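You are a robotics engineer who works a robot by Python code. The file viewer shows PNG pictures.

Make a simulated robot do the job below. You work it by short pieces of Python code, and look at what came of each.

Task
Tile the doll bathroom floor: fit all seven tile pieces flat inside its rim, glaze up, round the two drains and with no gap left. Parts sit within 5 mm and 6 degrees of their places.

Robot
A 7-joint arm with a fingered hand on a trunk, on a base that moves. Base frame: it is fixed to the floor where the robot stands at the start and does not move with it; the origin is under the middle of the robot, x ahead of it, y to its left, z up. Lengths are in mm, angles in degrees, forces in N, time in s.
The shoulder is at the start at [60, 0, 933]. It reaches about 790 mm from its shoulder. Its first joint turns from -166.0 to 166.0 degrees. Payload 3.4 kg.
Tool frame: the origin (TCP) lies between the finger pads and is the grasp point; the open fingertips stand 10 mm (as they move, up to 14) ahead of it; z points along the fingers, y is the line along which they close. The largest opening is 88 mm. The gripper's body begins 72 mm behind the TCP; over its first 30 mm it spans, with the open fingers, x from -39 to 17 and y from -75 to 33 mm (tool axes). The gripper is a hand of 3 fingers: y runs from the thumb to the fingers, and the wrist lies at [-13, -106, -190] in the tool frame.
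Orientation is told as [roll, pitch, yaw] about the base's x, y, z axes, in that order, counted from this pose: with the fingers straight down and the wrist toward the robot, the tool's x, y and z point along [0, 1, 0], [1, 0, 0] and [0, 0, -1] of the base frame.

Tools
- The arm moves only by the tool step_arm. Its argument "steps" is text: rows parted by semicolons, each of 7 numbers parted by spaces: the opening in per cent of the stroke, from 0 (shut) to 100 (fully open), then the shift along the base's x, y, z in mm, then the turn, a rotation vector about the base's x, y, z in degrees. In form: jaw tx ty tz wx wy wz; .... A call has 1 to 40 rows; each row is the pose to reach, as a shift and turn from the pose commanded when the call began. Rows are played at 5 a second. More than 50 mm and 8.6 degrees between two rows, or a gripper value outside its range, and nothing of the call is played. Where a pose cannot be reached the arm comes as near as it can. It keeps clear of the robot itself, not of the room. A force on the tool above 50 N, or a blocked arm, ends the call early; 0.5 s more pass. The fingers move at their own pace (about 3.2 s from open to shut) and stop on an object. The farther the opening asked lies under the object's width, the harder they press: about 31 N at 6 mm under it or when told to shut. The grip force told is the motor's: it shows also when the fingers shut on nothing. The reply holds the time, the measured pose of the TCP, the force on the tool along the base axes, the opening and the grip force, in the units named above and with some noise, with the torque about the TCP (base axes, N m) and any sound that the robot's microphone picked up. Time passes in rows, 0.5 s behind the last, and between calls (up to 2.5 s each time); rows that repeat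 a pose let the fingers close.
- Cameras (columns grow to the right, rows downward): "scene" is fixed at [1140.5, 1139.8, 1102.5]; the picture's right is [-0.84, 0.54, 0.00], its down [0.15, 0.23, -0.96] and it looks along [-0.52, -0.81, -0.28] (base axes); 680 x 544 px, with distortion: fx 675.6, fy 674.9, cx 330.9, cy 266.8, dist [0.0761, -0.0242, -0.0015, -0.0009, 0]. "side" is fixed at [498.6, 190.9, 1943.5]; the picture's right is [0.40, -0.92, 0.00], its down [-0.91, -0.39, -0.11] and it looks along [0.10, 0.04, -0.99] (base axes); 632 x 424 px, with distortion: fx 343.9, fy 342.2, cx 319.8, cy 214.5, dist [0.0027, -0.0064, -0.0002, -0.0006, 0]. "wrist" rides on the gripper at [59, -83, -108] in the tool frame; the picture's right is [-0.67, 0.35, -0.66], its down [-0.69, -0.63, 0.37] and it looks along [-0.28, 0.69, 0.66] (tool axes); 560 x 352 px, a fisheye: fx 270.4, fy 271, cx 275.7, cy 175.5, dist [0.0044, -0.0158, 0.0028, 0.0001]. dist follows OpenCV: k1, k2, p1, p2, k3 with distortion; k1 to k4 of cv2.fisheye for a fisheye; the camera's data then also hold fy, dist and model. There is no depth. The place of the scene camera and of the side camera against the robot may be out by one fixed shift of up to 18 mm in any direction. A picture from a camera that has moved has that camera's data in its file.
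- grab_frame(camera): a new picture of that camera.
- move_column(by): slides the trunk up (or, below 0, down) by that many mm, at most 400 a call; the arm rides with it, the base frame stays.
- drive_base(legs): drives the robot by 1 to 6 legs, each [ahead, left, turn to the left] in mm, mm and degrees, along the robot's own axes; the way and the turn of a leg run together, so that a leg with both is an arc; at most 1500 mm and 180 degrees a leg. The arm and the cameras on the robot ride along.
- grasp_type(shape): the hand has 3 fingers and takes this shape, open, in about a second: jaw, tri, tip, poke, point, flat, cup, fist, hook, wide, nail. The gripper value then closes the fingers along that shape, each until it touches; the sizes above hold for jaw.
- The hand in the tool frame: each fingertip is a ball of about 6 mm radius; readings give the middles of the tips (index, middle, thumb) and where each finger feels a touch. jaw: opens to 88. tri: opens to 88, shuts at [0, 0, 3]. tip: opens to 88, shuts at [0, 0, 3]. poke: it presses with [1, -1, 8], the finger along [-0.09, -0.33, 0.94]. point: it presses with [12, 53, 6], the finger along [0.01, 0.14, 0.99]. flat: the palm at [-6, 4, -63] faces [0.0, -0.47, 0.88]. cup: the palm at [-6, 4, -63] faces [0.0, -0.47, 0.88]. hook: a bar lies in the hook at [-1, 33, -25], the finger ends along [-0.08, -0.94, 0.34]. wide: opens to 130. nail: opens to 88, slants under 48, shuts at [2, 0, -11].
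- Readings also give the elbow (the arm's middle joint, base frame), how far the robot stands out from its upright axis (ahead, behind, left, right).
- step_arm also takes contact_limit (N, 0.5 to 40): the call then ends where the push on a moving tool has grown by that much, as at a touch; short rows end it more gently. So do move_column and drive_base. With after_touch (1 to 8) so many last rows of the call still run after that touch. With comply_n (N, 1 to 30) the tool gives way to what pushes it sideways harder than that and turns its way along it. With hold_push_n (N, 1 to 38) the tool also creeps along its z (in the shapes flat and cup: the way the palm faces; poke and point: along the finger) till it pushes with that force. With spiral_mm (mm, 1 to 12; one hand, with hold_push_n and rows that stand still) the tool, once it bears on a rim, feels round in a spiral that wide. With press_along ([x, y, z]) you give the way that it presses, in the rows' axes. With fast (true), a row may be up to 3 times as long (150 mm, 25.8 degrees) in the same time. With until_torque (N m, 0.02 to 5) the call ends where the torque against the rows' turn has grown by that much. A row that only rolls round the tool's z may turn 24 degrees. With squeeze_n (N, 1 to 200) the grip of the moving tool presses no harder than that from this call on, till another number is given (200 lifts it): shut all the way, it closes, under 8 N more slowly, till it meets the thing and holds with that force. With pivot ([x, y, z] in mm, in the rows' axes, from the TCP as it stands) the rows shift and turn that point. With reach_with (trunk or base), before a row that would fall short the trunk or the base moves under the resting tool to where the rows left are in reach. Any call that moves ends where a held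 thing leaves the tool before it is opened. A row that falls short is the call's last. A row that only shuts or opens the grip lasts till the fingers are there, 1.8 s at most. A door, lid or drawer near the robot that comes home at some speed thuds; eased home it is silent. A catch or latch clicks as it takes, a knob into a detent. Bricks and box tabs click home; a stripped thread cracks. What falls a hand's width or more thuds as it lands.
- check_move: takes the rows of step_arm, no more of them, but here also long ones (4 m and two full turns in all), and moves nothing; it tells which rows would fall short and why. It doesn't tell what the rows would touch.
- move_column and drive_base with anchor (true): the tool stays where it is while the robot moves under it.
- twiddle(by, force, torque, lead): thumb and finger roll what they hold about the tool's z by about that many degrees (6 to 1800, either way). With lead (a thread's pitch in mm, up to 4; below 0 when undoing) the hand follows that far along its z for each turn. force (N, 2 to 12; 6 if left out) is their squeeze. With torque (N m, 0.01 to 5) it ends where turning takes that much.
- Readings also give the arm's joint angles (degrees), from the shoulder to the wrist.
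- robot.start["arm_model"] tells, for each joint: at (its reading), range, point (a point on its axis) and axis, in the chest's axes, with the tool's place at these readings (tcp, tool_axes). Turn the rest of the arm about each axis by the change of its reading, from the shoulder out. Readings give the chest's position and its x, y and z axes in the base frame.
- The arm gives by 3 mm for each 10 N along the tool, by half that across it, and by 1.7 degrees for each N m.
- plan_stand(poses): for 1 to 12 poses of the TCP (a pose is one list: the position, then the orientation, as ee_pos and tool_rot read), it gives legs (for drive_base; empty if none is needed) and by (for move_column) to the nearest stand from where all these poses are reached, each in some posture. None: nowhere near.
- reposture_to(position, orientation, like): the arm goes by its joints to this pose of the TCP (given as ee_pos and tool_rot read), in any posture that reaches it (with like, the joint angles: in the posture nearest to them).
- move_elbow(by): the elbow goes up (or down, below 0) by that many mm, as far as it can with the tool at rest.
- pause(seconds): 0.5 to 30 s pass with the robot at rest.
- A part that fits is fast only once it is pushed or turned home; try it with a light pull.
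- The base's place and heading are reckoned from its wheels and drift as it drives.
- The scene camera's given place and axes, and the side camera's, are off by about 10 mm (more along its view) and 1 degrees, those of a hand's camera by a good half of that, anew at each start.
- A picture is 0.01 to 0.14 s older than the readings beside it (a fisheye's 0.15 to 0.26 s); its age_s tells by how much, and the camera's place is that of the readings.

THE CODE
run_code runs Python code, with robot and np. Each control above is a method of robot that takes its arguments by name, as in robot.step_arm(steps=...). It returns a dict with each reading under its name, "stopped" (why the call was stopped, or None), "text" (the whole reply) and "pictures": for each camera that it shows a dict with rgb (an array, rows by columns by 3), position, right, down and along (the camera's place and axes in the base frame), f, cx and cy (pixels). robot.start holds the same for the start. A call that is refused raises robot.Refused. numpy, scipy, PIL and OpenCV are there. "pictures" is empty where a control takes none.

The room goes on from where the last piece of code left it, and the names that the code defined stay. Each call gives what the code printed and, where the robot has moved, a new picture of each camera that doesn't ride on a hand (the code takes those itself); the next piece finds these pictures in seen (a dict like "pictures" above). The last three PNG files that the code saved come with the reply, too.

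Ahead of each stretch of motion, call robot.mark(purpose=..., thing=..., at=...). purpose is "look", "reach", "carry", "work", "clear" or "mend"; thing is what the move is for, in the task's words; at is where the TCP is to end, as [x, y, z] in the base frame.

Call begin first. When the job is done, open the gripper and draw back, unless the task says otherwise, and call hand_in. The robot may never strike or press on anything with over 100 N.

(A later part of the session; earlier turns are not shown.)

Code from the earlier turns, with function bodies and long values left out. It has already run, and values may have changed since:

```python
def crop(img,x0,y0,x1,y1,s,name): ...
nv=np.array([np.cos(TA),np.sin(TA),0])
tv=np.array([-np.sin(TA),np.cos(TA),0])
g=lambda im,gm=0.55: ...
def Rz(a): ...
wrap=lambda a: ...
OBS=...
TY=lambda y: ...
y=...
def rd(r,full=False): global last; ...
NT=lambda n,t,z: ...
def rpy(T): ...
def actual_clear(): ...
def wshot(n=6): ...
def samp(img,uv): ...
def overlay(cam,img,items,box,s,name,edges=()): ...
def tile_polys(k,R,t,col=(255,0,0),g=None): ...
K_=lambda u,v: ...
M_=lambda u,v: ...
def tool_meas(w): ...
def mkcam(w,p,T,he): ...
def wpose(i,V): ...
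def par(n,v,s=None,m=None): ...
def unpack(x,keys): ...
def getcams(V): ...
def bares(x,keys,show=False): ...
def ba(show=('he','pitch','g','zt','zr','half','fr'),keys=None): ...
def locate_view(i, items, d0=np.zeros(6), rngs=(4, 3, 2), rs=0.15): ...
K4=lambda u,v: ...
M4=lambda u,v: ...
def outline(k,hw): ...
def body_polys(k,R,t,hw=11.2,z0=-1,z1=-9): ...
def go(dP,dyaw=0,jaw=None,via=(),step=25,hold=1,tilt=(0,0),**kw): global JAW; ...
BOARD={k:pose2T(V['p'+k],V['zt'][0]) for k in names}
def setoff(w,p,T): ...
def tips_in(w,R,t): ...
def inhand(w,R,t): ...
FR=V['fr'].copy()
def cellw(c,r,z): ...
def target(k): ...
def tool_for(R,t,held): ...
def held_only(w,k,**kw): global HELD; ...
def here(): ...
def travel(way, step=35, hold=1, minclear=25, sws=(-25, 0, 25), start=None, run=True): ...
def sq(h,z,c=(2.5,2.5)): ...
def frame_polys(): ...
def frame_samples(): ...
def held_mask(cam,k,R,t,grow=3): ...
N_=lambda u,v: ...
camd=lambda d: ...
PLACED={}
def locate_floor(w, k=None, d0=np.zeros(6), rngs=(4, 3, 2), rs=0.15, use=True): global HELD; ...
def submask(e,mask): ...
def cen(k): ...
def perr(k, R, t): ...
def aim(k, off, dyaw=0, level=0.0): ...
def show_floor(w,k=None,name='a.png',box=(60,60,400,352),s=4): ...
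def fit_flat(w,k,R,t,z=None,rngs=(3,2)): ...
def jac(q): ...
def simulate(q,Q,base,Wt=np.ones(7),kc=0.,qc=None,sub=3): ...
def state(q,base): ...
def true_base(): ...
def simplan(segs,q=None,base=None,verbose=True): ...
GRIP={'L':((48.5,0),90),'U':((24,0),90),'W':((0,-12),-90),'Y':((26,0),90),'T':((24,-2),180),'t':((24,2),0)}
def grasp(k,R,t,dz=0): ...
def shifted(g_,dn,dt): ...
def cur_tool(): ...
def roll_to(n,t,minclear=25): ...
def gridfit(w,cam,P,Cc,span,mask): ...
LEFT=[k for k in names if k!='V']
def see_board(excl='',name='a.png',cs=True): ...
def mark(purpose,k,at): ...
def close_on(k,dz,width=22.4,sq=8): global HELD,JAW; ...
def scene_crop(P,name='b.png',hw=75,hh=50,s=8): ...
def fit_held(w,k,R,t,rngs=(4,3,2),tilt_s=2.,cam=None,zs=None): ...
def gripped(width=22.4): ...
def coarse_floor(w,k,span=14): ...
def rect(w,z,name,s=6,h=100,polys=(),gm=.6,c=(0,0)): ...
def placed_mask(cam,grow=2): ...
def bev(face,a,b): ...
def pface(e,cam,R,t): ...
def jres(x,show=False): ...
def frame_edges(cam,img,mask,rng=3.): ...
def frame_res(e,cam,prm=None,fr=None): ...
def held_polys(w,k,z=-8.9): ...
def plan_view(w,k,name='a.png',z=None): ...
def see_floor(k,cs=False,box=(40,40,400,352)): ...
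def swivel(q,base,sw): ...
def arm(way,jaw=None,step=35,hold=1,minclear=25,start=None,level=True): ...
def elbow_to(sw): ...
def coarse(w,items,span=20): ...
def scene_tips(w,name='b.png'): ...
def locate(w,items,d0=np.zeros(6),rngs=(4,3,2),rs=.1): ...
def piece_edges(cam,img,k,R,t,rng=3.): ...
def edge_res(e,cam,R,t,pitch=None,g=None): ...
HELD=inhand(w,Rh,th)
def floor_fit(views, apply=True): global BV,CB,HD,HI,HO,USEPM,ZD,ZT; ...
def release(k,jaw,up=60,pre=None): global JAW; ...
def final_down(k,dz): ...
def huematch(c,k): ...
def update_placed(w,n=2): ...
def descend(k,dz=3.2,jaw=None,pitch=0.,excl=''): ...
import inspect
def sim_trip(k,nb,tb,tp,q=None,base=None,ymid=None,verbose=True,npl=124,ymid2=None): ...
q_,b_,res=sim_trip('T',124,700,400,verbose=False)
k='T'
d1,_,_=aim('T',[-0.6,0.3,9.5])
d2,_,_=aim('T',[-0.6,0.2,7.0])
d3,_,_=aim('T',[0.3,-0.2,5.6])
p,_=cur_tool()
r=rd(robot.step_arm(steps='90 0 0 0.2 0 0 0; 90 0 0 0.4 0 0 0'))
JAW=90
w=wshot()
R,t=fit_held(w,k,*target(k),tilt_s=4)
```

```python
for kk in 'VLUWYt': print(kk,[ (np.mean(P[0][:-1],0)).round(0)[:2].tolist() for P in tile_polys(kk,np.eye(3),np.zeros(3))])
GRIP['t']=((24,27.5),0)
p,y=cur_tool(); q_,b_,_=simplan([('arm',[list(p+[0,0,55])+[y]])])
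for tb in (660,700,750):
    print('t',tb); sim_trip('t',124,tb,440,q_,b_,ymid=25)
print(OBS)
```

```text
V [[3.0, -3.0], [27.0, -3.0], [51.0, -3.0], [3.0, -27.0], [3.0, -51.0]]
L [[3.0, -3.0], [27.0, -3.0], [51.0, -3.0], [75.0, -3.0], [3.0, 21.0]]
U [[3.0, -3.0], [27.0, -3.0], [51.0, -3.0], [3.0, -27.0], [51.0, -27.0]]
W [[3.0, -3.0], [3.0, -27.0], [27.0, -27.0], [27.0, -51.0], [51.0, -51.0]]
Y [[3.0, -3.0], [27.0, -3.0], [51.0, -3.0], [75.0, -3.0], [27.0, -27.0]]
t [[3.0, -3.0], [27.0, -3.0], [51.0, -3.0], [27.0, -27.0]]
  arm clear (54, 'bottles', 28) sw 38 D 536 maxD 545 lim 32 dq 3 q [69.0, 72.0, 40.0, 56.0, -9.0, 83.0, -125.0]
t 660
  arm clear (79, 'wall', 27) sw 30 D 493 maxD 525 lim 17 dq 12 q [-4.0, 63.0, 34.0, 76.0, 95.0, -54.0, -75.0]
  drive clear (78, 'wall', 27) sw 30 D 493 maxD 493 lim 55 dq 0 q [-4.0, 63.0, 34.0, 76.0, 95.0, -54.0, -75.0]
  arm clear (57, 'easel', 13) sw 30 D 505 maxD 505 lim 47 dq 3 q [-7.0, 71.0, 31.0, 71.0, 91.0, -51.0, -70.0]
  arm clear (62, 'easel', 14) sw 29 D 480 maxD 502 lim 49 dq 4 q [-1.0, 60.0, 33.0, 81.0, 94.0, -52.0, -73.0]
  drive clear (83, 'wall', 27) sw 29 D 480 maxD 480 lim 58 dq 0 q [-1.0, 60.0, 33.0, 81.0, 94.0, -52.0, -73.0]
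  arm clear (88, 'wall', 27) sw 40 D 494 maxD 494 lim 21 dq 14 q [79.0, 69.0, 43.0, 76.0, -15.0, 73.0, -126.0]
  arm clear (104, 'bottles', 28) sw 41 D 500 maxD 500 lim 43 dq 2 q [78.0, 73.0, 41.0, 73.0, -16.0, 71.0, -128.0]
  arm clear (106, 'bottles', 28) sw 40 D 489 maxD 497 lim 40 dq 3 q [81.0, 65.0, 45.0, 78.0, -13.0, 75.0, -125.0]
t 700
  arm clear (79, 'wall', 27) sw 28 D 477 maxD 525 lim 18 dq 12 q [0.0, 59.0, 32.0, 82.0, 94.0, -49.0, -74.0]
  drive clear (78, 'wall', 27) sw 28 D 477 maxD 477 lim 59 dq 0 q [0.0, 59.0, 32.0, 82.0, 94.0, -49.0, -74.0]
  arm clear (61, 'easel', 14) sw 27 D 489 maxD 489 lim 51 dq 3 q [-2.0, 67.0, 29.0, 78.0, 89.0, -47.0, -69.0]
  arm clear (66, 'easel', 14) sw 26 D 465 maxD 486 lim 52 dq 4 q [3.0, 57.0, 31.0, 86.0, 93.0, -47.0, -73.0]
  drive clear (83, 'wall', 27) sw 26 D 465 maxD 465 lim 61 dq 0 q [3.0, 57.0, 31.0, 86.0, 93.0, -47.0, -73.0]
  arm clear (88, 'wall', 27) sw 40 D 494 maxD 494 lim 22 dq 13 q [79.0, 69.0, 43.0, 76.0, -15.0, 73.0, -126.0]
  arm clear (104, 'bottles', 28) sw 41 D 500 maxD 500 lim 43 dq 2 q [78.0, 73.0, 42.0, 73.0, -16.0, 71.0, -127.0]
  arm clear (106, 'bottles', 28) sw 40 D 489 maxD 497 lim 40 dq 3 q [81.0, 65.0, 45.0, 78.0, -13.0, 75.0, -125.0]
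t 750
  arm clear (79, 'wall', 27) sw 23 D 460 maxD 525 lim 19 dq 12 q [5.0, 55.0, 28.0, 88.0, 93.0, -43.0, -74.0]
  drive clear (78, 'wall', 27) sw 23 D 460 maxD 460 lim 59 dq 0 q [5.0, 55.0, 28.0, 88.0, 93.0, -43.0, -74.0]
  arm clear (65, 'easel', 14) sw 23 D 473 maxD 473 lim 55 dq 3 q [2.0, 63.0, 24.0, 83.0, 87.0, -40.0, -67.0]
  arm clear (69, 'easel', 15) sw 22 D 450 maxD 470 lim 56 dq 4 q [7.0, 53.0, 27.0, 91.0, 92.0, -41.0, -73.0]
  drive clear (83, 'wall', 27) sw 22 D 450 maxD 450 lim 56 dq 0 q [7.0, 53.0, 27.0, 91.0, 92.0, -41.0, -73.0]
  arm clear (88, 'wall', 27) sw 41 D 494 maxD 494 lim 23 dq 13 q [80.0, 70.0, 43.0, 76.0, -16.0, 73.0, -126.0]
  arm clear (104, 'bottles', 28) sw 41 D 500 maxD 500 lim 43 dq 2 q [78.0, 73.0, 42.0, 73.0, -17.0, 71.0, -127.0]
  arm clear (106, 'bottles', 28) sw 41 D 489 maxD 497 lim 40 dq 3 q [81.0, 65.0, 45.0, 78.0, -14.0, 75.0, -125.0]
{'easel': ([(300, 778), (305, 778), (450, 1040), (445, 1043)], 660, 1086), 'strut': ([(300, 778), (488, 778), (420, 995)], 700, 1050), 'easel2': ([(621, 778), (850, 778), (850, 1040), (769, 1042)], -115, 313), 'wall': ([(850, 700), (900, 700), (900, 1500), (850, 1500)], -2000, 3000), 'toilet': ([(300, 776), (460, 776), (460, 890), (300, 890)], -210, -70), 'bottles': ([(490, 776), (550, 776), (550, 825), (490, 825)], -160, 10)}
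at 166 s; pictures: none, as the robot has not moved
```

```python
GRIP['t']=((24,-23.3),0)
print('place grip in floor axes',(Rz(FR[2]).T@(np.array(grasp('t',*target('t'),0)[:3])-np.r_[FR[:2],0])).round(1))
p,y=cur_tool(); q_,b_,_=simplan([('arm',[list(p+[0,0,55])+[y]])])
for tb in (680,720,760):
    print('t',tb); sim_trip('t',124,tb,440,q_,b_,ymid=25)
```

```text
place grip in floor axes [-12.   59.3 803.1]
  arm clear (54, 'bottles', 28) sw 38 D 536 maxD 545 lim 32 dq 3 q [69.0, 72.0, 40.0, 56.0, -9.0, 83.0, -125.0]
t 680
  arm clear (94, 'bottles', 28) sw 28 D 445 maxD 526 lim 18 dq 12 q [6.0, 55.0, 34.0, 93.0, 89.0, -48.0, -68.0]
  drive clear (75, 'easel', 17) sw 28 D 445 maxD 445 lim 54 dq 0 q [6.0, 55.0, 34.0, 93.0, 89.0, -48.0, -68.0]
  arm clear (53, 'easel', 15) sw 28 D 458 maxD 458 lim 55 dq 3 q [3.0, 63.0, 30.0, 88.0, 82.0, -46.0, -62.0]
  arm clear (57, 'easel', 16) sw 26 D 434 maxD 455 lim 51 dq 4 q [9.0, 52.0, 33.0, 96.0, 87.0, -46.0, -67.0]
  drive clear (72, 'easel', 18) sw 26 D 434 maxD 434 lim 51 dq 0 q [9.0, 52.0, 33.0, 96.0, 87.0, -46.0, -67.0]
  arm clear (89, 'easel2', 27) sw 45 D 530 maxD 530 lim 18 dq 13 q [71.0, 77.0, 46.0, 60.0, -18.0, 79.0, -123.0]
  arm clear (76, 'easel2', 27) sw 46 D 535 maxD 535 lim 36 dq 2 q [70.0, 81.0, 45.0, 57.0, -19.0, 78.0, -124.0]
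  arm clear (81, 'easel2', 27) sw 45 D 525 maxD 533 lim 34 dq 3 q [72.0, 73.0, 48.0, 62.0, -17.0, 81.0, -121.0]
t 720
  arm clear (93, 'bottles', 28) sw 25 D 433 maxD 526 lim 19 dq 11 q [10.0, 52.0, 31.0, 96.0, 87.0, -43.0, -68.0]
  drive clear (75, 'easel', 18) sw 25 D 433 maxD 433 lim 51 dq 0 q [10.0, 52.0, 31.0, 96.0, 87.0, -43.0, -68.0]
  arm clear (54, 'easel', 15) sw 25 D 446 maxD 446 lim 51 dq 3 q [7.0, 61.0, 28.0, 92.0, 79.0, -42.0, -61.0]
  arm clear (58, 'easel', 16) sw 23 D 423 maxD 443 lim 48 dq 4 q [12.0, 50.0, 31.0, 99.0, 86.0, -41.0, -68.0]
  drive clear (72, 'easel', 18) sw 23 D 423 maxD 423 lim 48 dq 0 q [12.0, 50.0, 31.0, 99.0, 86.0, -41.0, -68.0]
  arm clear (89, 'easel2', 27) sw 46 D 530 maxD 530 lim 19 dq 12 q [71.0, 77.0, 46.0, 60.0, -18.0, 79.0, -123.0]
  arm clear (76, 'easel2', 27) sw 46 D 535 maxD 535 lim 36 dq 2 q [70.0, 81.0, 45.0, 57.0, -19.0, 78.0, -124.0]
  arm clear (81, 'easel2', 27) sw 45 D 525 maxD 533 lim 34 dq 3 q [72.0, 73.0, 48.0, 62.0, -17.0, 81.0, -121.0]
t 760
  arm clear (93, 'bottles', 28) sw 21 D 424 maxD 526 lim 19 dq 11 q [13.0, 49.0, 27.0, 99.0, 87.0, -37.0, -69.0]
  drive clear (75, 'easel', 18) sw 21 D 424 maxD 424 lim 48 dq 0 q [13.0, 49.0, 27.0, 99.0, 87.0, -37.0, -69.0]
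  arm clear (54, 'easel', 16) sw 21 D 438 maxD 438 lim 48 dq 3 q [10.0, 58.0, 24.0, 95.0, 77.0, -37.0, -60.0]
  arm clear (58, 'easel', 16) sw 19 D 416 maxD 435 lim 46 dq 4 q [15.0, 47.0, 26.0, 101.0, 85.0, -35.0, -68.0]
  drive clear (72, 'easel', 18) sw 19 D 416 maxD 416 lim 46 dq 0 q [15.0, 47.0, 26.0, 101.0, 85.0, -35.0, -68.0]
  arm clear (86, 'easel2', 27) sw 45 D 530 maxD 530 lim 21 dq 12 q [71.0, 77.0, 46.0, 60.0, -17.0, 79.0, -123.0]
  arm clear (76, 'easel2', 27) sw 45 D 535 maxD 535 lim 37 dq 2 q [70.0, 81.0, 45.0, 57.0, -18.0, 78.0, -124.0]
  arm clear (81, 'easel2', 27) sw 45 D 525 maxD 533 lim 34 dq 3 q [72.0, 73.0, 47.0, 62.0, -16.0, 81.0, -121.0]
at 166 s; pictures: none, as the robot has not moved
```

```python
r=go([0,0,30],0,step=12,hold=0); assert r['stopped'] is None
k='t'; nb,tb=124,690
b=true_base(); n0,t0=b[:2]@nv[:2], b[:2]@tv[:2]
mark('reach',k,grasp(k,*BOARD[k],2)[:3])
g60=grasp(k,*BOARD[k],60); p,y=cur_tool()
arm([list(p+NT(3,35,25))+[y-2,88],NT(550,400,880)+[25,55],shifted(g60,n0-nb,t0-tb)],jaw=39,hold=0)
print(actual_clear())
roll_to(nb,tb)
w=see_board(); print(tips_in(w,*BOARD[k])); print(actual_clear()); scene_crop(w['tool'][0]-[0,0,25],'c.png',110,90,5)
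```

```text
{'stopped': None, 'clock': 167.3, 'ee_pos': [538.0, -56.9, 839.4], 'tool_rot': [-0.4, -1.0, 65.9], 'contact_force': [-0.7, 0.6, 0.2], 'torque': [0.02, 0.01, -0.03], 'grip_width': 79.1, 'grip_force': 0.1, 'fingertips': [[4.6, 45.0, 4.2], [-9.3, 45.6, 2.5], [0.1, -44.9, 3.5]], 'joint angles': [67.7, 76.8, 38.8, 51.8, -9.7, 83.5, -127.5], 'elbow': [341.7, 78.5, 1147.3], "joints allow a turn about the tool's z of": [360.0, -60.0], 'trunk travel left (down, up)': [-587.0, 3.0], 'robot x, y, heading': [240.0, 355.0, -17.2], 'chest position': [239.6, 351.8, 1115.1]}
  arm clear (76, 'bottles', 28) sw 27 D 442 maxD 535 lim 18 dq 11 q [7.0, 54.0, 34.0, 94.0, 88.0, -47.0, -68.0]
{'stopped': None, 'clock': 172.9, 'ee_pos': [816.2, 279.6, 856.3], 'tool_rot': [0.1, 0.0, -46.5], 'contact_force': [0.3, 0.3, 0.3], 'torque': [0.0, 0.0, -0.03], 'grip_width': 35.3, 'grip_force': 0.0, 'fingertips': [[5.2, 23.1, 3.6], [-9.1, 24.0, 2.3], [0.0, -24.1, 2.2]], 'joint angles': [8.8, 54.5, 35.7, 93.5, 87.3, -48.0, -68.9], 'elbow': [510.8, 253.3, 1243.2], "joints allow a turn about the tool's z of": [70.0, -50.0], 'trunk travel left (down, up)': [-587.0, 3.0], 'robot x, y, heading': [240.0, 355.0, -17.2], 'chest position': [240.1, 353.1, 1115.4]}
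((104, 'wall', 27), np.float64(28.8), 443)
  drive clear (76, 'easel', 17) sw 29 D 443 maxD 443 lim 54 dq 0 q [9.0, 54.0, 36.0, 94.0, 87.0, -48.0, -69.0]
leg [4.2, 279.3, 0.0]
{'stopped': None, 'clock': 174.9, 'ee_pos': [902.7, 539.2, 855.4], 'tool_rot': [0.2, 0.1, -46.5], 'contact_force': [0.5, -0.2, -0.2], 'torque': [0.02, 0.01, -0.01], 'grip_width': 35.3, 'grip_force': 0.2, 'fingertips': [[5.2, 23.1, 3.6], [-9.1, 24.0, 2.3], [0.0, -24.1, 2.2]], 'joint angles': [8.9, 54.4, 35.7, 93.6, 87.3, -47.9, -69.0], 'elbow': [597.2, 517.6, 1245.6], 'trunk travel left (down, up)': [-588.0, 2.0], 'robot x, y, heading': [323.4, 615.5, -17.2], 'chest position': [325.5, 614.7, 1112.5]}
view 61 tcp [901.69 538.66 855.06] [  0.12   0.01 -46.45]
coarse 1.0 2.0 63.0
located [ 0.88  2.65 -0.71 -0.01  0.02 -0.03 21.57] [('t', 112)] res 0.07
[[ 50.17 -20.16  56.01]
 [ 51.11 -34.46  57.27]
 [  2.99 -25.49  57.43]]
((74, 'easel', 17), np.float64(28.8), 442)
at 175 s; pictures: scene, side, a.png, c.png
```

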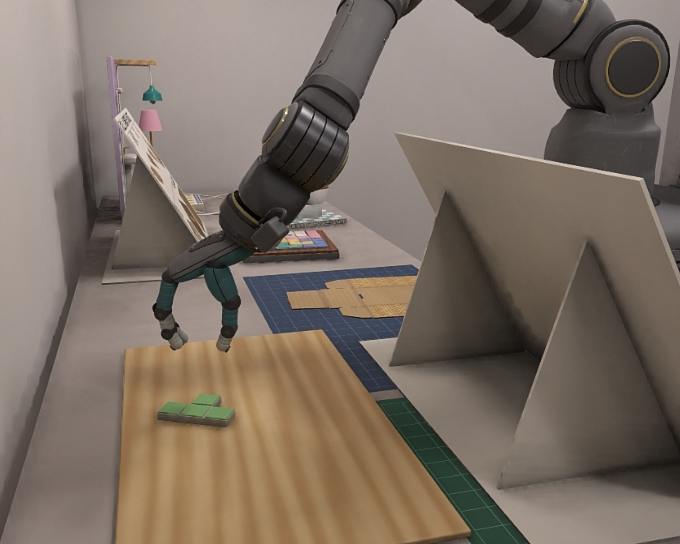

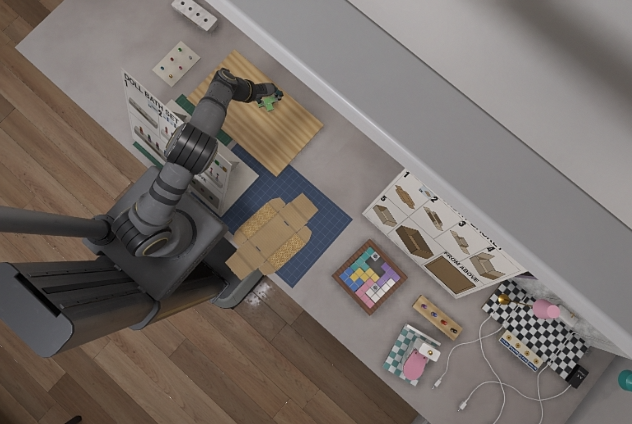

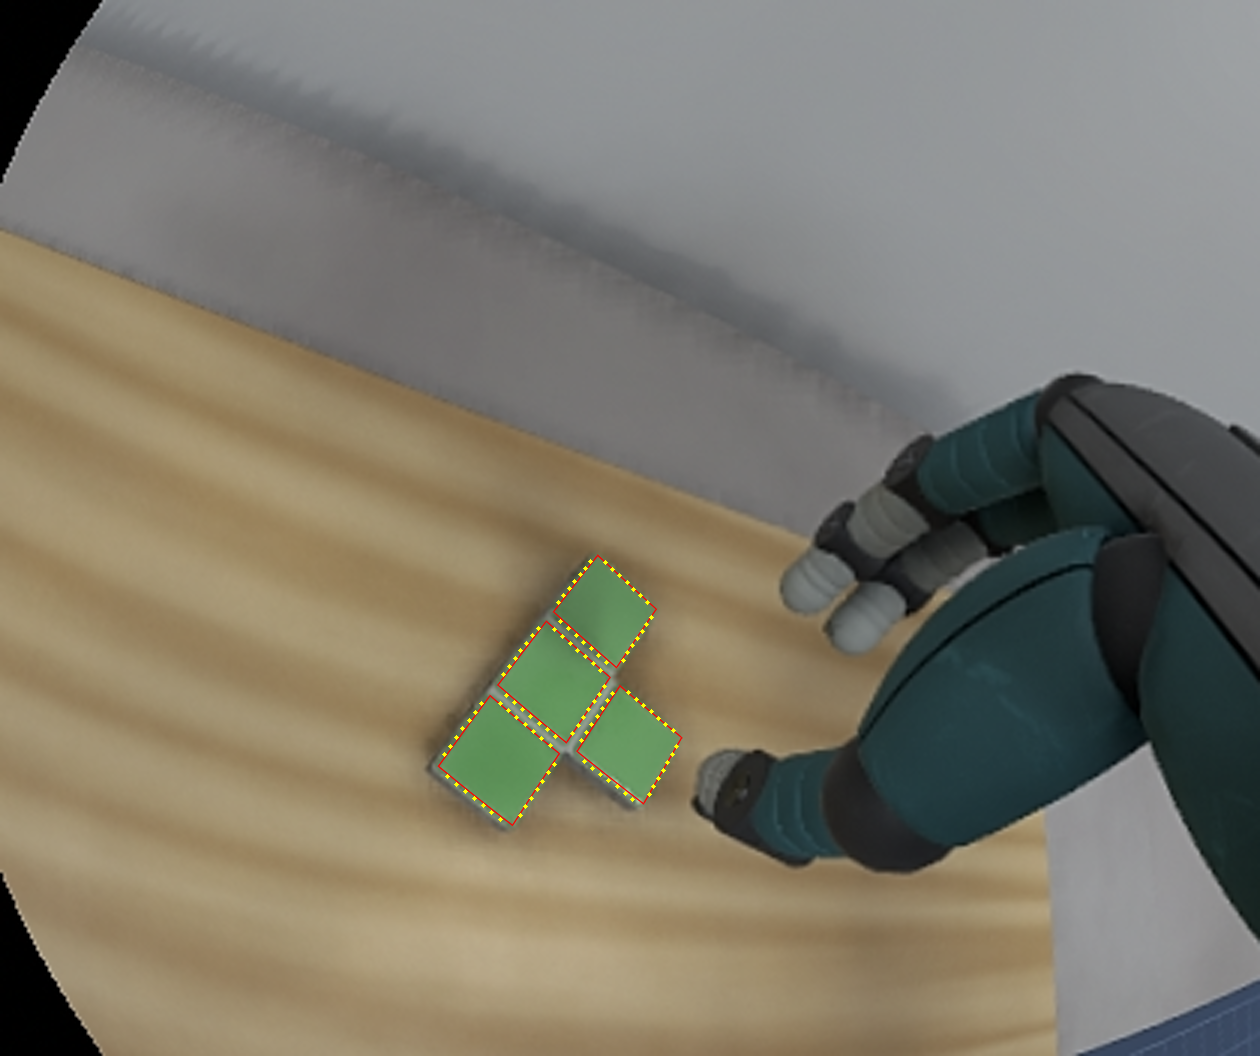

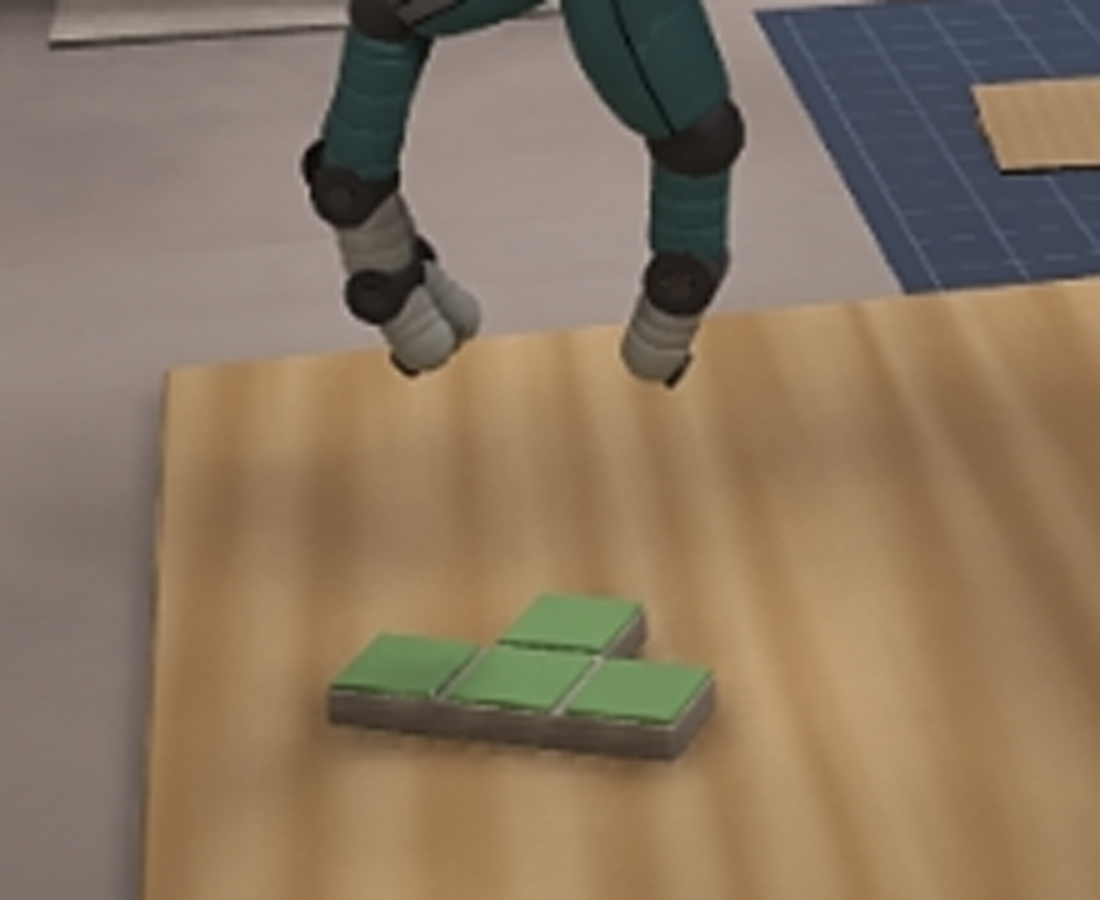

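```python
GRIP['t']=((24.3,-23.6),0)
p,y=here(); g_=grasp(k,*BOARD[k],6.5); d=np.array(g_[:3])-p; dy=wrap(g_[3]-y)
tl=(np.cross(TY(g_[3])[:,0],[0,0,1.])*4+np.cross(TY(g_[3])[:,1],[0,0,1.])*.5)[:2]
r=go(d,dy,JAW,via=[list(d*[.95,.95,.55])+[dy,JAW]],step=12,hold=2,tilt=tl); assert r['stopped'] is None
w=see_board(cs=False); print('tcp in piece',((w['tool'][0]-BOARD[k][1])@BOARD[k][0]).round(2),tips_in(w,*BOARD[k])); scene_crop(w['tool'][0],'c.png',70,55,8); print(actual_clear())
```

```text
{'stopped': None, 'clock': 176.7, 'ee_pos': [902.0, 543.3, 804.0], 'tool_rot': [4.0, -0.6, -46.6], 'contact_force': [0.2, -0.6, -0.1], 'mean force': [-0.04, 0.09, -0.01], 'torque': [-0.03, -0.05, 0.0], 'grip_width': 35.3, 'grip_force': 0.1, 'fingertips': [[5.2, 23.1, 3.6], [-9.1, 24.0, 2.3], [0.0, -24.1, 2.2]], 'joint angles': [6.8, 60.9, 31.2, 93.2, 75.9, -43.1, -55.7], 'elbow': [608.6, 515.7, 1212.6], "joints allow a turn about the tool's z of": [80.0, -140.0], 'trunk travel left (down, up)': [-588.0, 2.0], 'robot x, y, heading': [323.4, 615.2, -17.2], 'chest position': [325.7, 614.6, 1114.7]}
view 62 tcp [901.24 543.66 802.45] [  3.96  -0.46 -46.52]
located [0. 0. 0. 0. 0. 0.] [] res 0.0
tcp in piece [ 23.39 -22.72   8.32] [[ 46.51 -17.26   5.3 ]
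 [ 47.43 -31.61   5.61]
 [ -0.69 -22.6    5.9 ]]
((50, 'easel', 16), np.float64(28.2), 444)
at 177 s; pictures: scene, side, a.png, c.png
```

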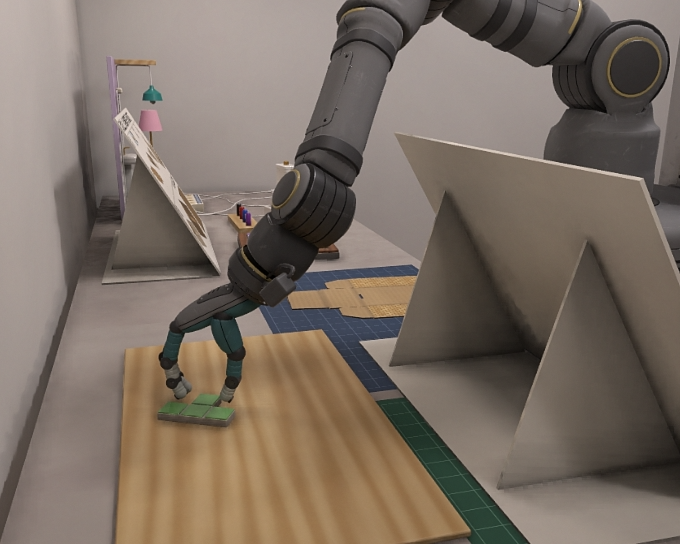

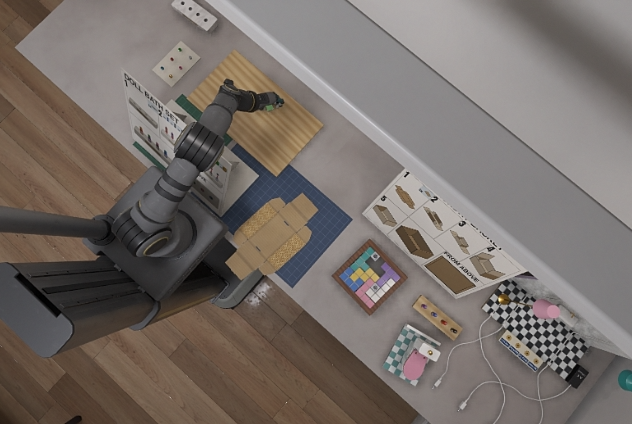

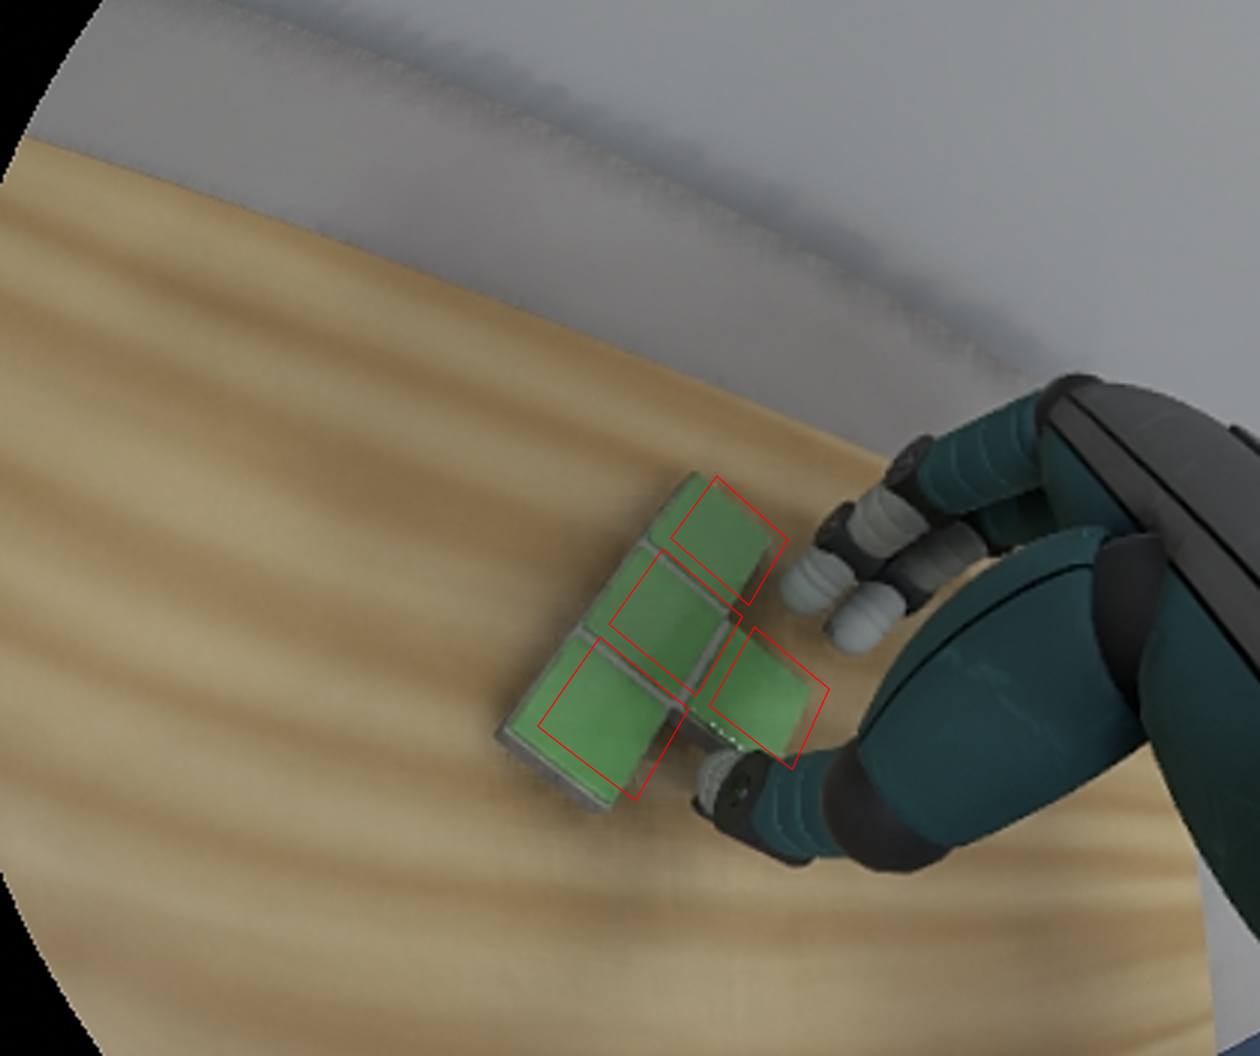

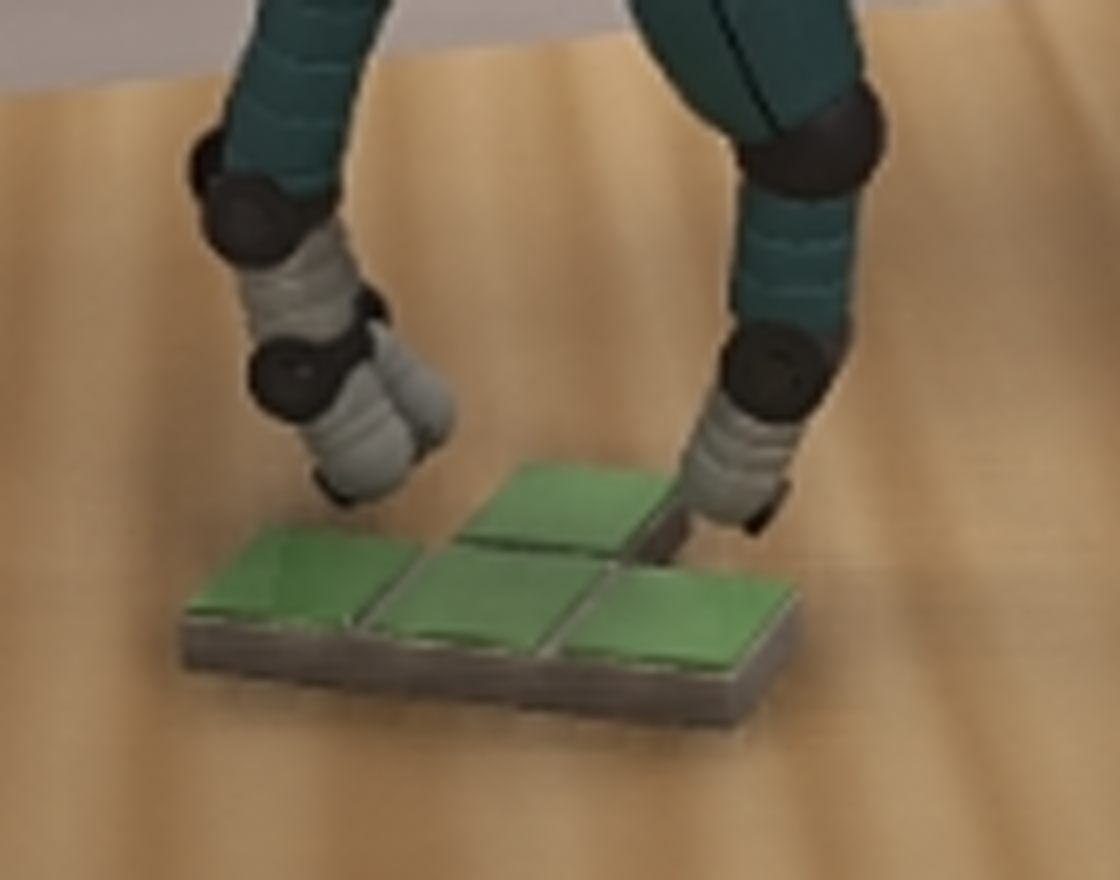

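```python
w=see_board(cs=True); print('tcp in piece',((w['tool'][0]-BOARD[k][1])@BOARD[k][0]).round(2),tips_in(w,*BOARD[k])); scene_crop(w['tool'][0],'c.png',70,55,8)
```

```text
view 63 tcp [901.24 543.66 802.45] [  3.96  -0.46 -46.52]
coarse 0.0 -5.0 58.0
located [-0.58 -4.39 -0.05  0.02  0.04 -0.11 21.72] [('t', 109)] res 0.07
tcp in piece [ 26.18 -26.16   8.27] [[ 49.31 -20.73   5.23]
 [ 50.2  -35.09   5.54]
 [  2.1  -25.99   5.87]]
at 177 s; pictures: a.png, c.png
```

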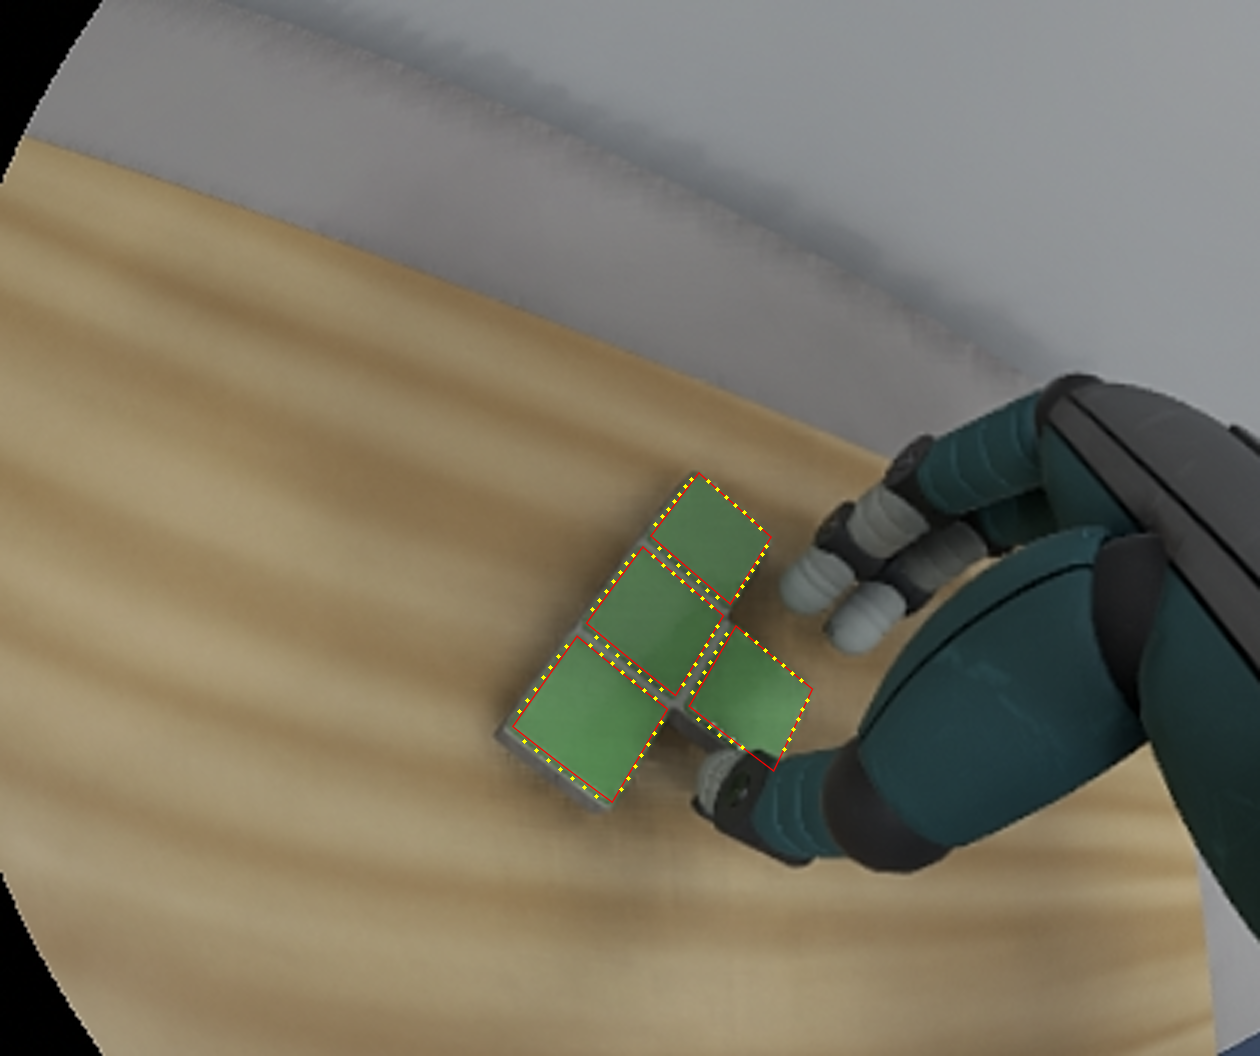

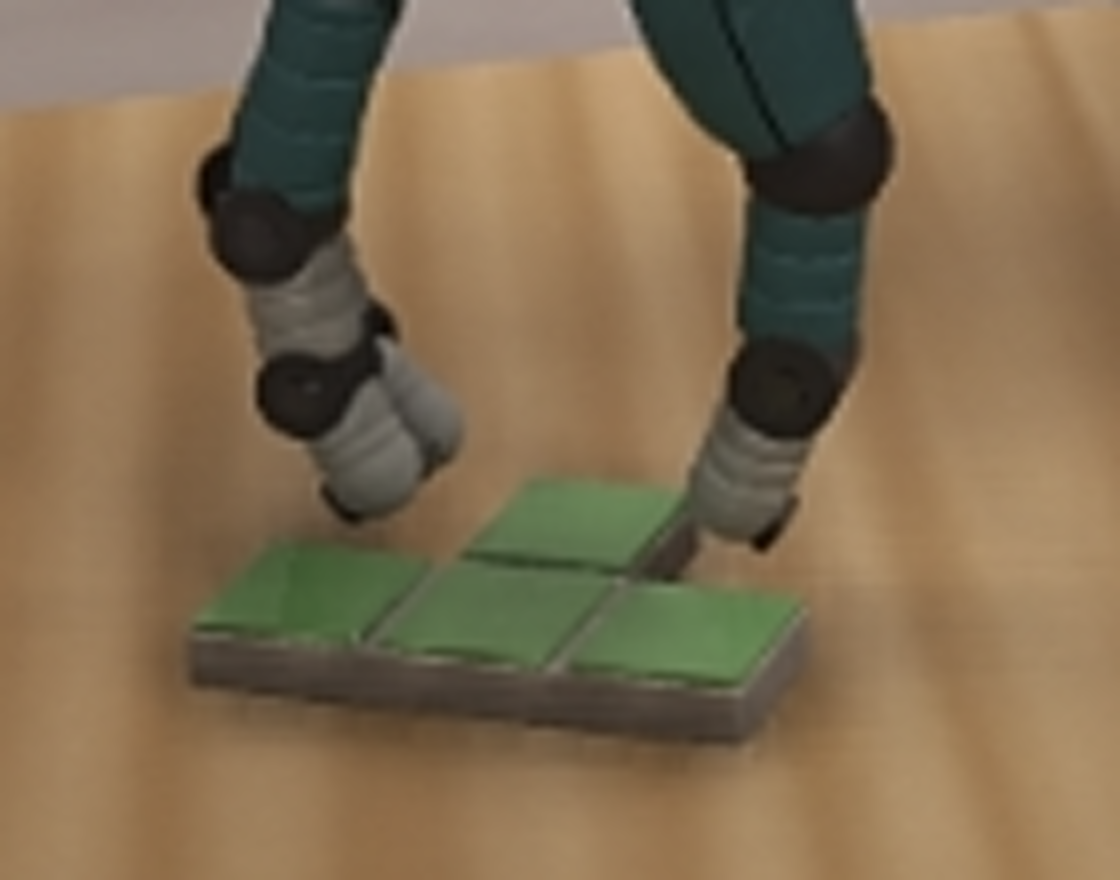

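```python
GRIP['t']=((24.3,-23.4),0)
p,y=here(); d=np.array(grasp(k,*BOARD[k],2.8)[:3])-p; print(d)
r=go(d,0,via=[list(d*[1,1,.35])+[0,JAW]],step=4,hold=1,contact_limit=3); print(r['stopped'])
w=see_board(cs=True); print('tcp in piece',((w['tool'][0]-BOARD[k][1])@BOARD[k][0]).round(2),tips_in(w,*BOARD[k])); scene_crop(w['tool'][0],'c.png',70,55,8)
```

```text
[ 0.71493391  3.25994966 -5.46575652]
{'stopped': None, 'clock': 178.2, 'ee_pos': [902.3, 547.1, 797.6], 'tool_rot': [4.0, -0.6, -46.6], 'contact_force': [0.2, 0.0, 0.5], 'torque': [0.0, 0.0, 0.04], 'grip_width': 35.3, 'grip_force': 0.0, 'fingertips': [[5.2, 23.1, 3.6], [-9.1, 24.0, 2.3], [0.0, -24.1, 2.2]], 'joint angles': [6.1, 62.0, 30.9, 92.5, 75.3, -43.3, -54.9], 'elbow': [613.1, 519.8, 1212.9], "joints allow a turn about the tool's z of": [70.0, -140.0], 'trunk travel left (down, up)': [-588.0, 2.0], 'robot x, y, heading': [323.4, 615.3, -17.2], 'chest position': [325.7, 614.6, 1114.7]}
None
view 64 tcp [902.35 547.21 797.32] [  4.05  -0.56 -46.6 ]
coarse 0.0 -1.0 57.0
located [ 0.1  -0.1  -0.61  0.01  0.04  0.03 21.75] [('t', 112)] res 0.09
tcp in piece [ 24.14 -23.12   1.94] [[ 47.27 -17.7   -1.07]
 [ 48.15 -32.05  -0.77]
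 [  0.06 -22.94  -0.49]]
at 178 s; pictures: scene, side, a.png, c.png
```

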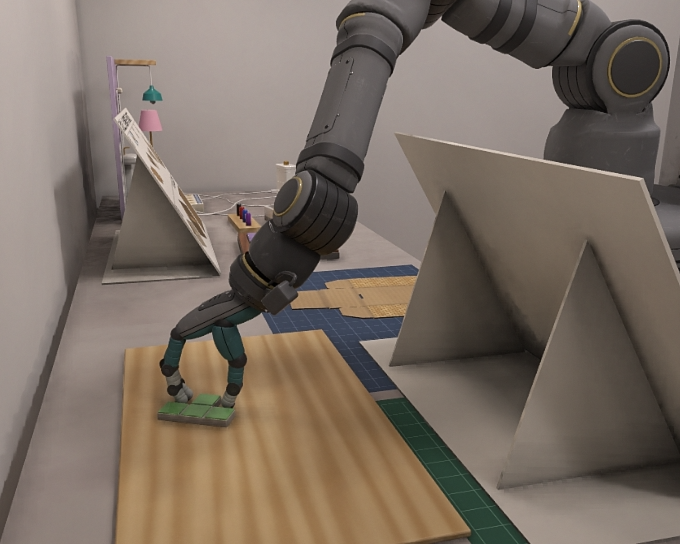

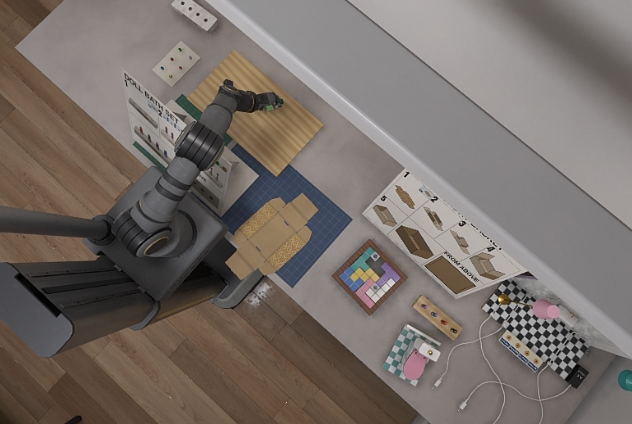

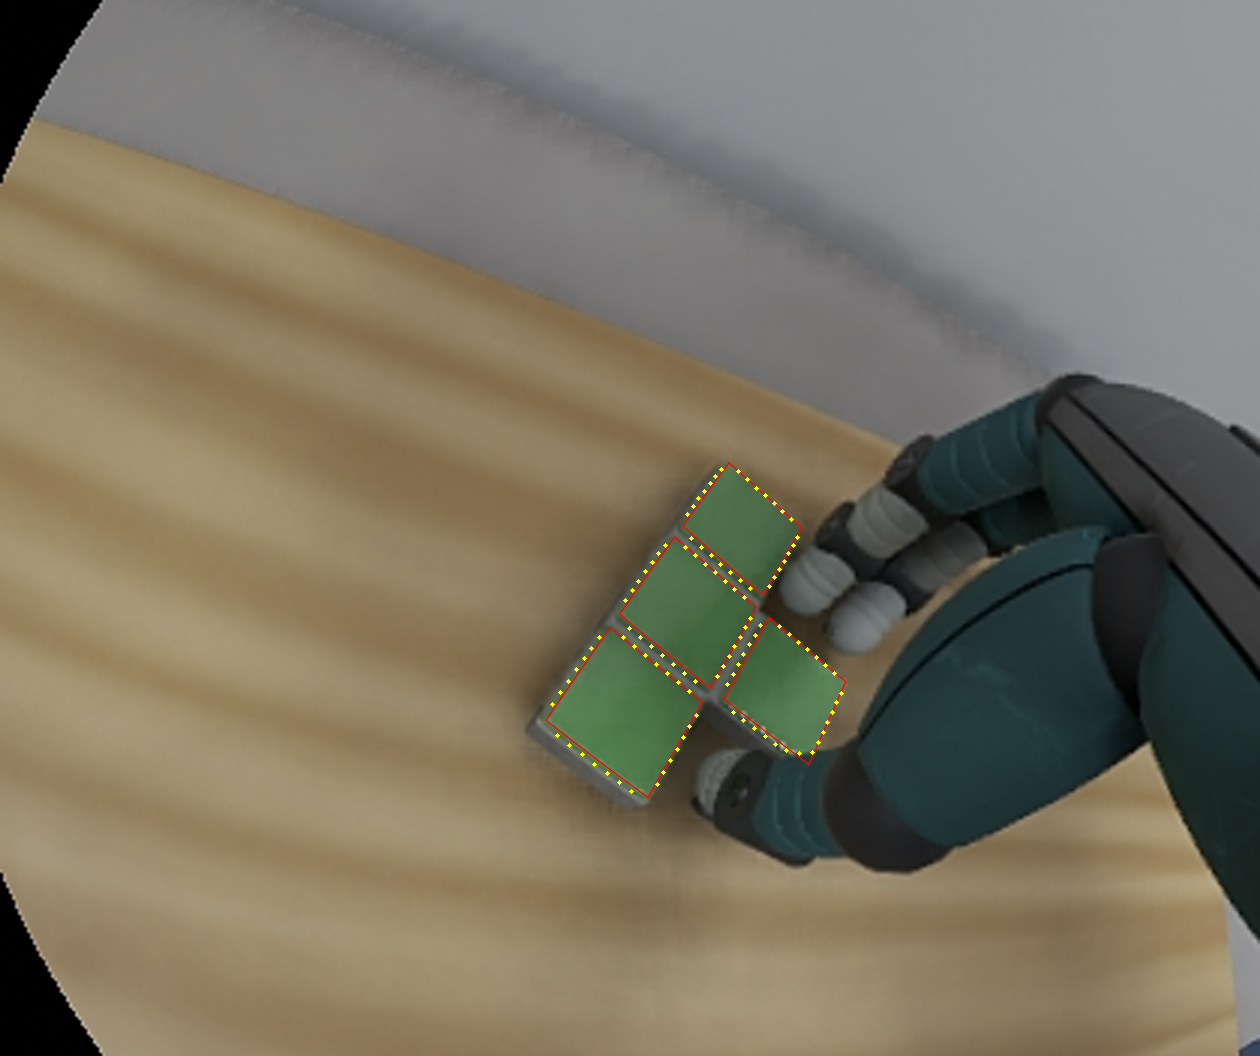

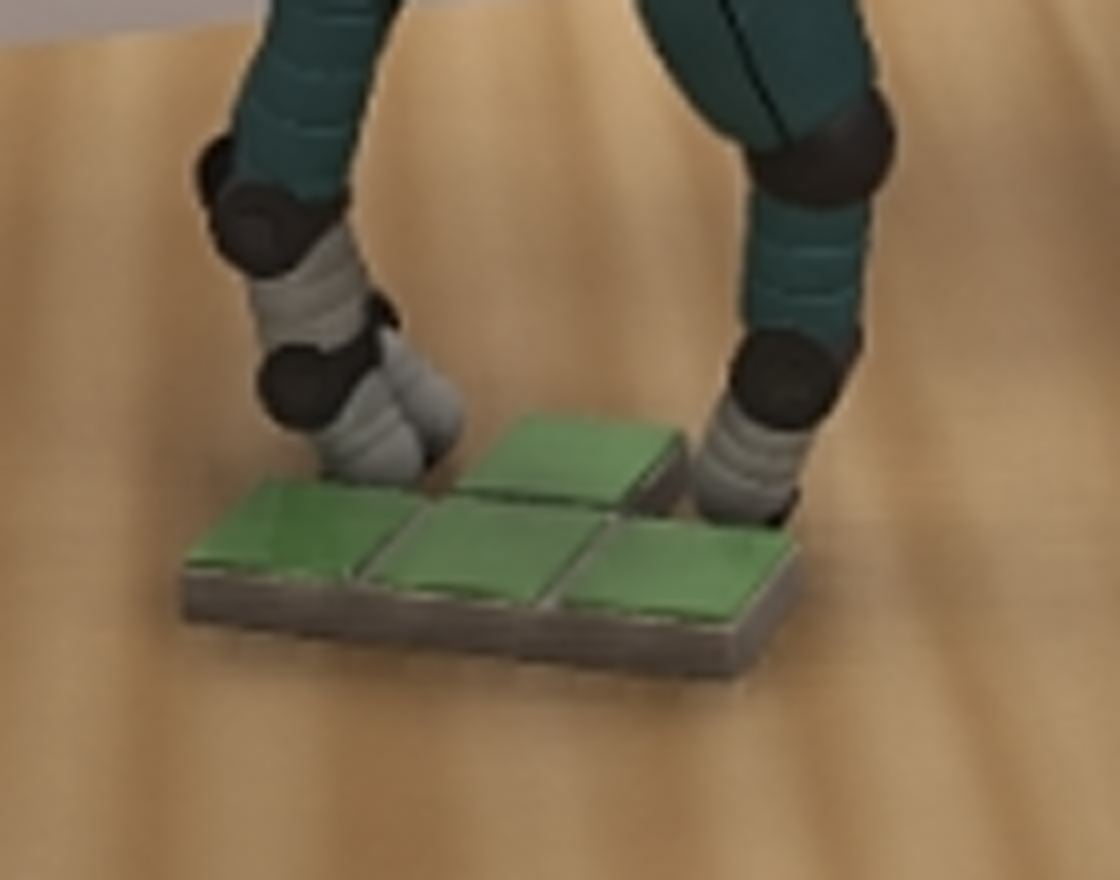

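```python
GRIP['t']=((24.14,-23.3),0)
w=close_on('t',1.94,sq=8)
if gripped(19) and len(last.get('touch',[]))==3:
    LEFT.remove(k)
    pT,TT=tool_for(*target(k),HELD); mark('carry',k,pT)
    arm([grasp(k,*BOARD[k],22),shifted(grasp(k,*BOARD[k],60),-5,-20)],step=14,hold=0,start=here(),level=False)
    print(gripped(19)); w=wshot(); held_only(w,k); scene_crop(w['tool'][0],'c.png',70,55,8)
```

```text
last correction [-0.13 -0.13  0.  ]
{'stopped': None, 'clock': 180.3, 'ee_pos': [902.1, 547.1, 797.5], 'tool_rot': [4.0, -0.6, -46.6], 'contact_force': [0.7, -0.3, 0.0], 'mean force': [0.17, -0.08, 0.15], 'torque': [-0.02, -0.02, 0.03], 'grip_width': 22.6, 'grip_force': 8.3, 'fingertips': [[6.0, 15.7, 2.8], [-8.9, 17.3, 3.6], [0.6, -14.4, 1.2]], 'touch': [[5.6, 11.8, 3.2], [-8.9, 13.1, 3.4], [-0.1, -9.8, 2.5]], 'joint angles': [6.1, 62.0, 30.9, 92.5, 75.3, -43.3, -54.8], 'elbow': [613.1, 519.8, 1212.9], "joints allow a turn about the tool's z of": [70.0, -140.0], 'trunk travel left (down, up)': [-588.0, 2.0], 'robot x, y, heading': [323.4, 615.3, -17.2], 'chest position': [325.7, 614.6, 1114.7]}
view 65 tcp [902.24 547.22 797.21] [  4.05  -0.55 -46.6 ]
held t moved [ 0.54 -0.57  0.92  0.72  0.47  2.25 21.75] n 104 res 0.11 sd [0.1  0.22 0.33 0.31 0.23 0.09 0.06]
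tcp in piece [ 22.66 -23.26   1.05] [[ 38.65 -17.72  -0.96]
 [ 39.7  -32.59  -2.73]
 [  8.33 -22.01  -0.46]]
  arm clear (58, 'easel', 16) sw 27 D 431 maxD 453 lim 50 dq 8 q [10.0, 52.0, 35.0, 97.0, 86.0, -46.0, -67.0]
{'stopped': None, 'clock': 182.2, 'ee_pos': [890.3, 528.6, 854.9], 'tool_rot': [3.9, -0.6, -46.4], 'contact_force': [-0.8, 1.2, 0.1], 'torque': [-0.04, 0.02, 0.02], 'grip_width': 22.5, 'grip_force': 7.6, 'fingertips': [[6.0, 15.7, 2.8], [-8.9, 17.3, 3.6], [0.6, -14.4, 1.2]], 'touch': [[4.7, 12.2, 3.3], [-9.2, 13.1, 3.0], [0.2, -10.1, 1.4]], 'joint angles': [11.4, 51.0, 33.6, 100.0, 81.7, -42.0, -60.6], 'elbow': [585.5, 507.0, 1255.4], "joints allow a turn about the tool's z of": [90.0, -150.0], 'trunk travel left (down, up)': [-588.0, 2.0], 'robot x, y, heading': [323.4, 615.3, -17.2], 'chest position': [325.6, 614.5, 1114.7]}
True
view 66 tcp [889.88 528.8  853.16] [  4.04  -0.58 -46.48]
held t moved [-0.04  0.19 -0.48 -0.71  1.18  0.35 21.76] n 104 res 0.07 sd [0.1  0.22 0.33 0.31 0.23 0.09 0.06]
in hand [ 22.18 -23.79   2.46] piece rpy [ -1.19   1.14 -43.91]
at 182 s; pictures: scene, side, a.png, b.png, c.png
```

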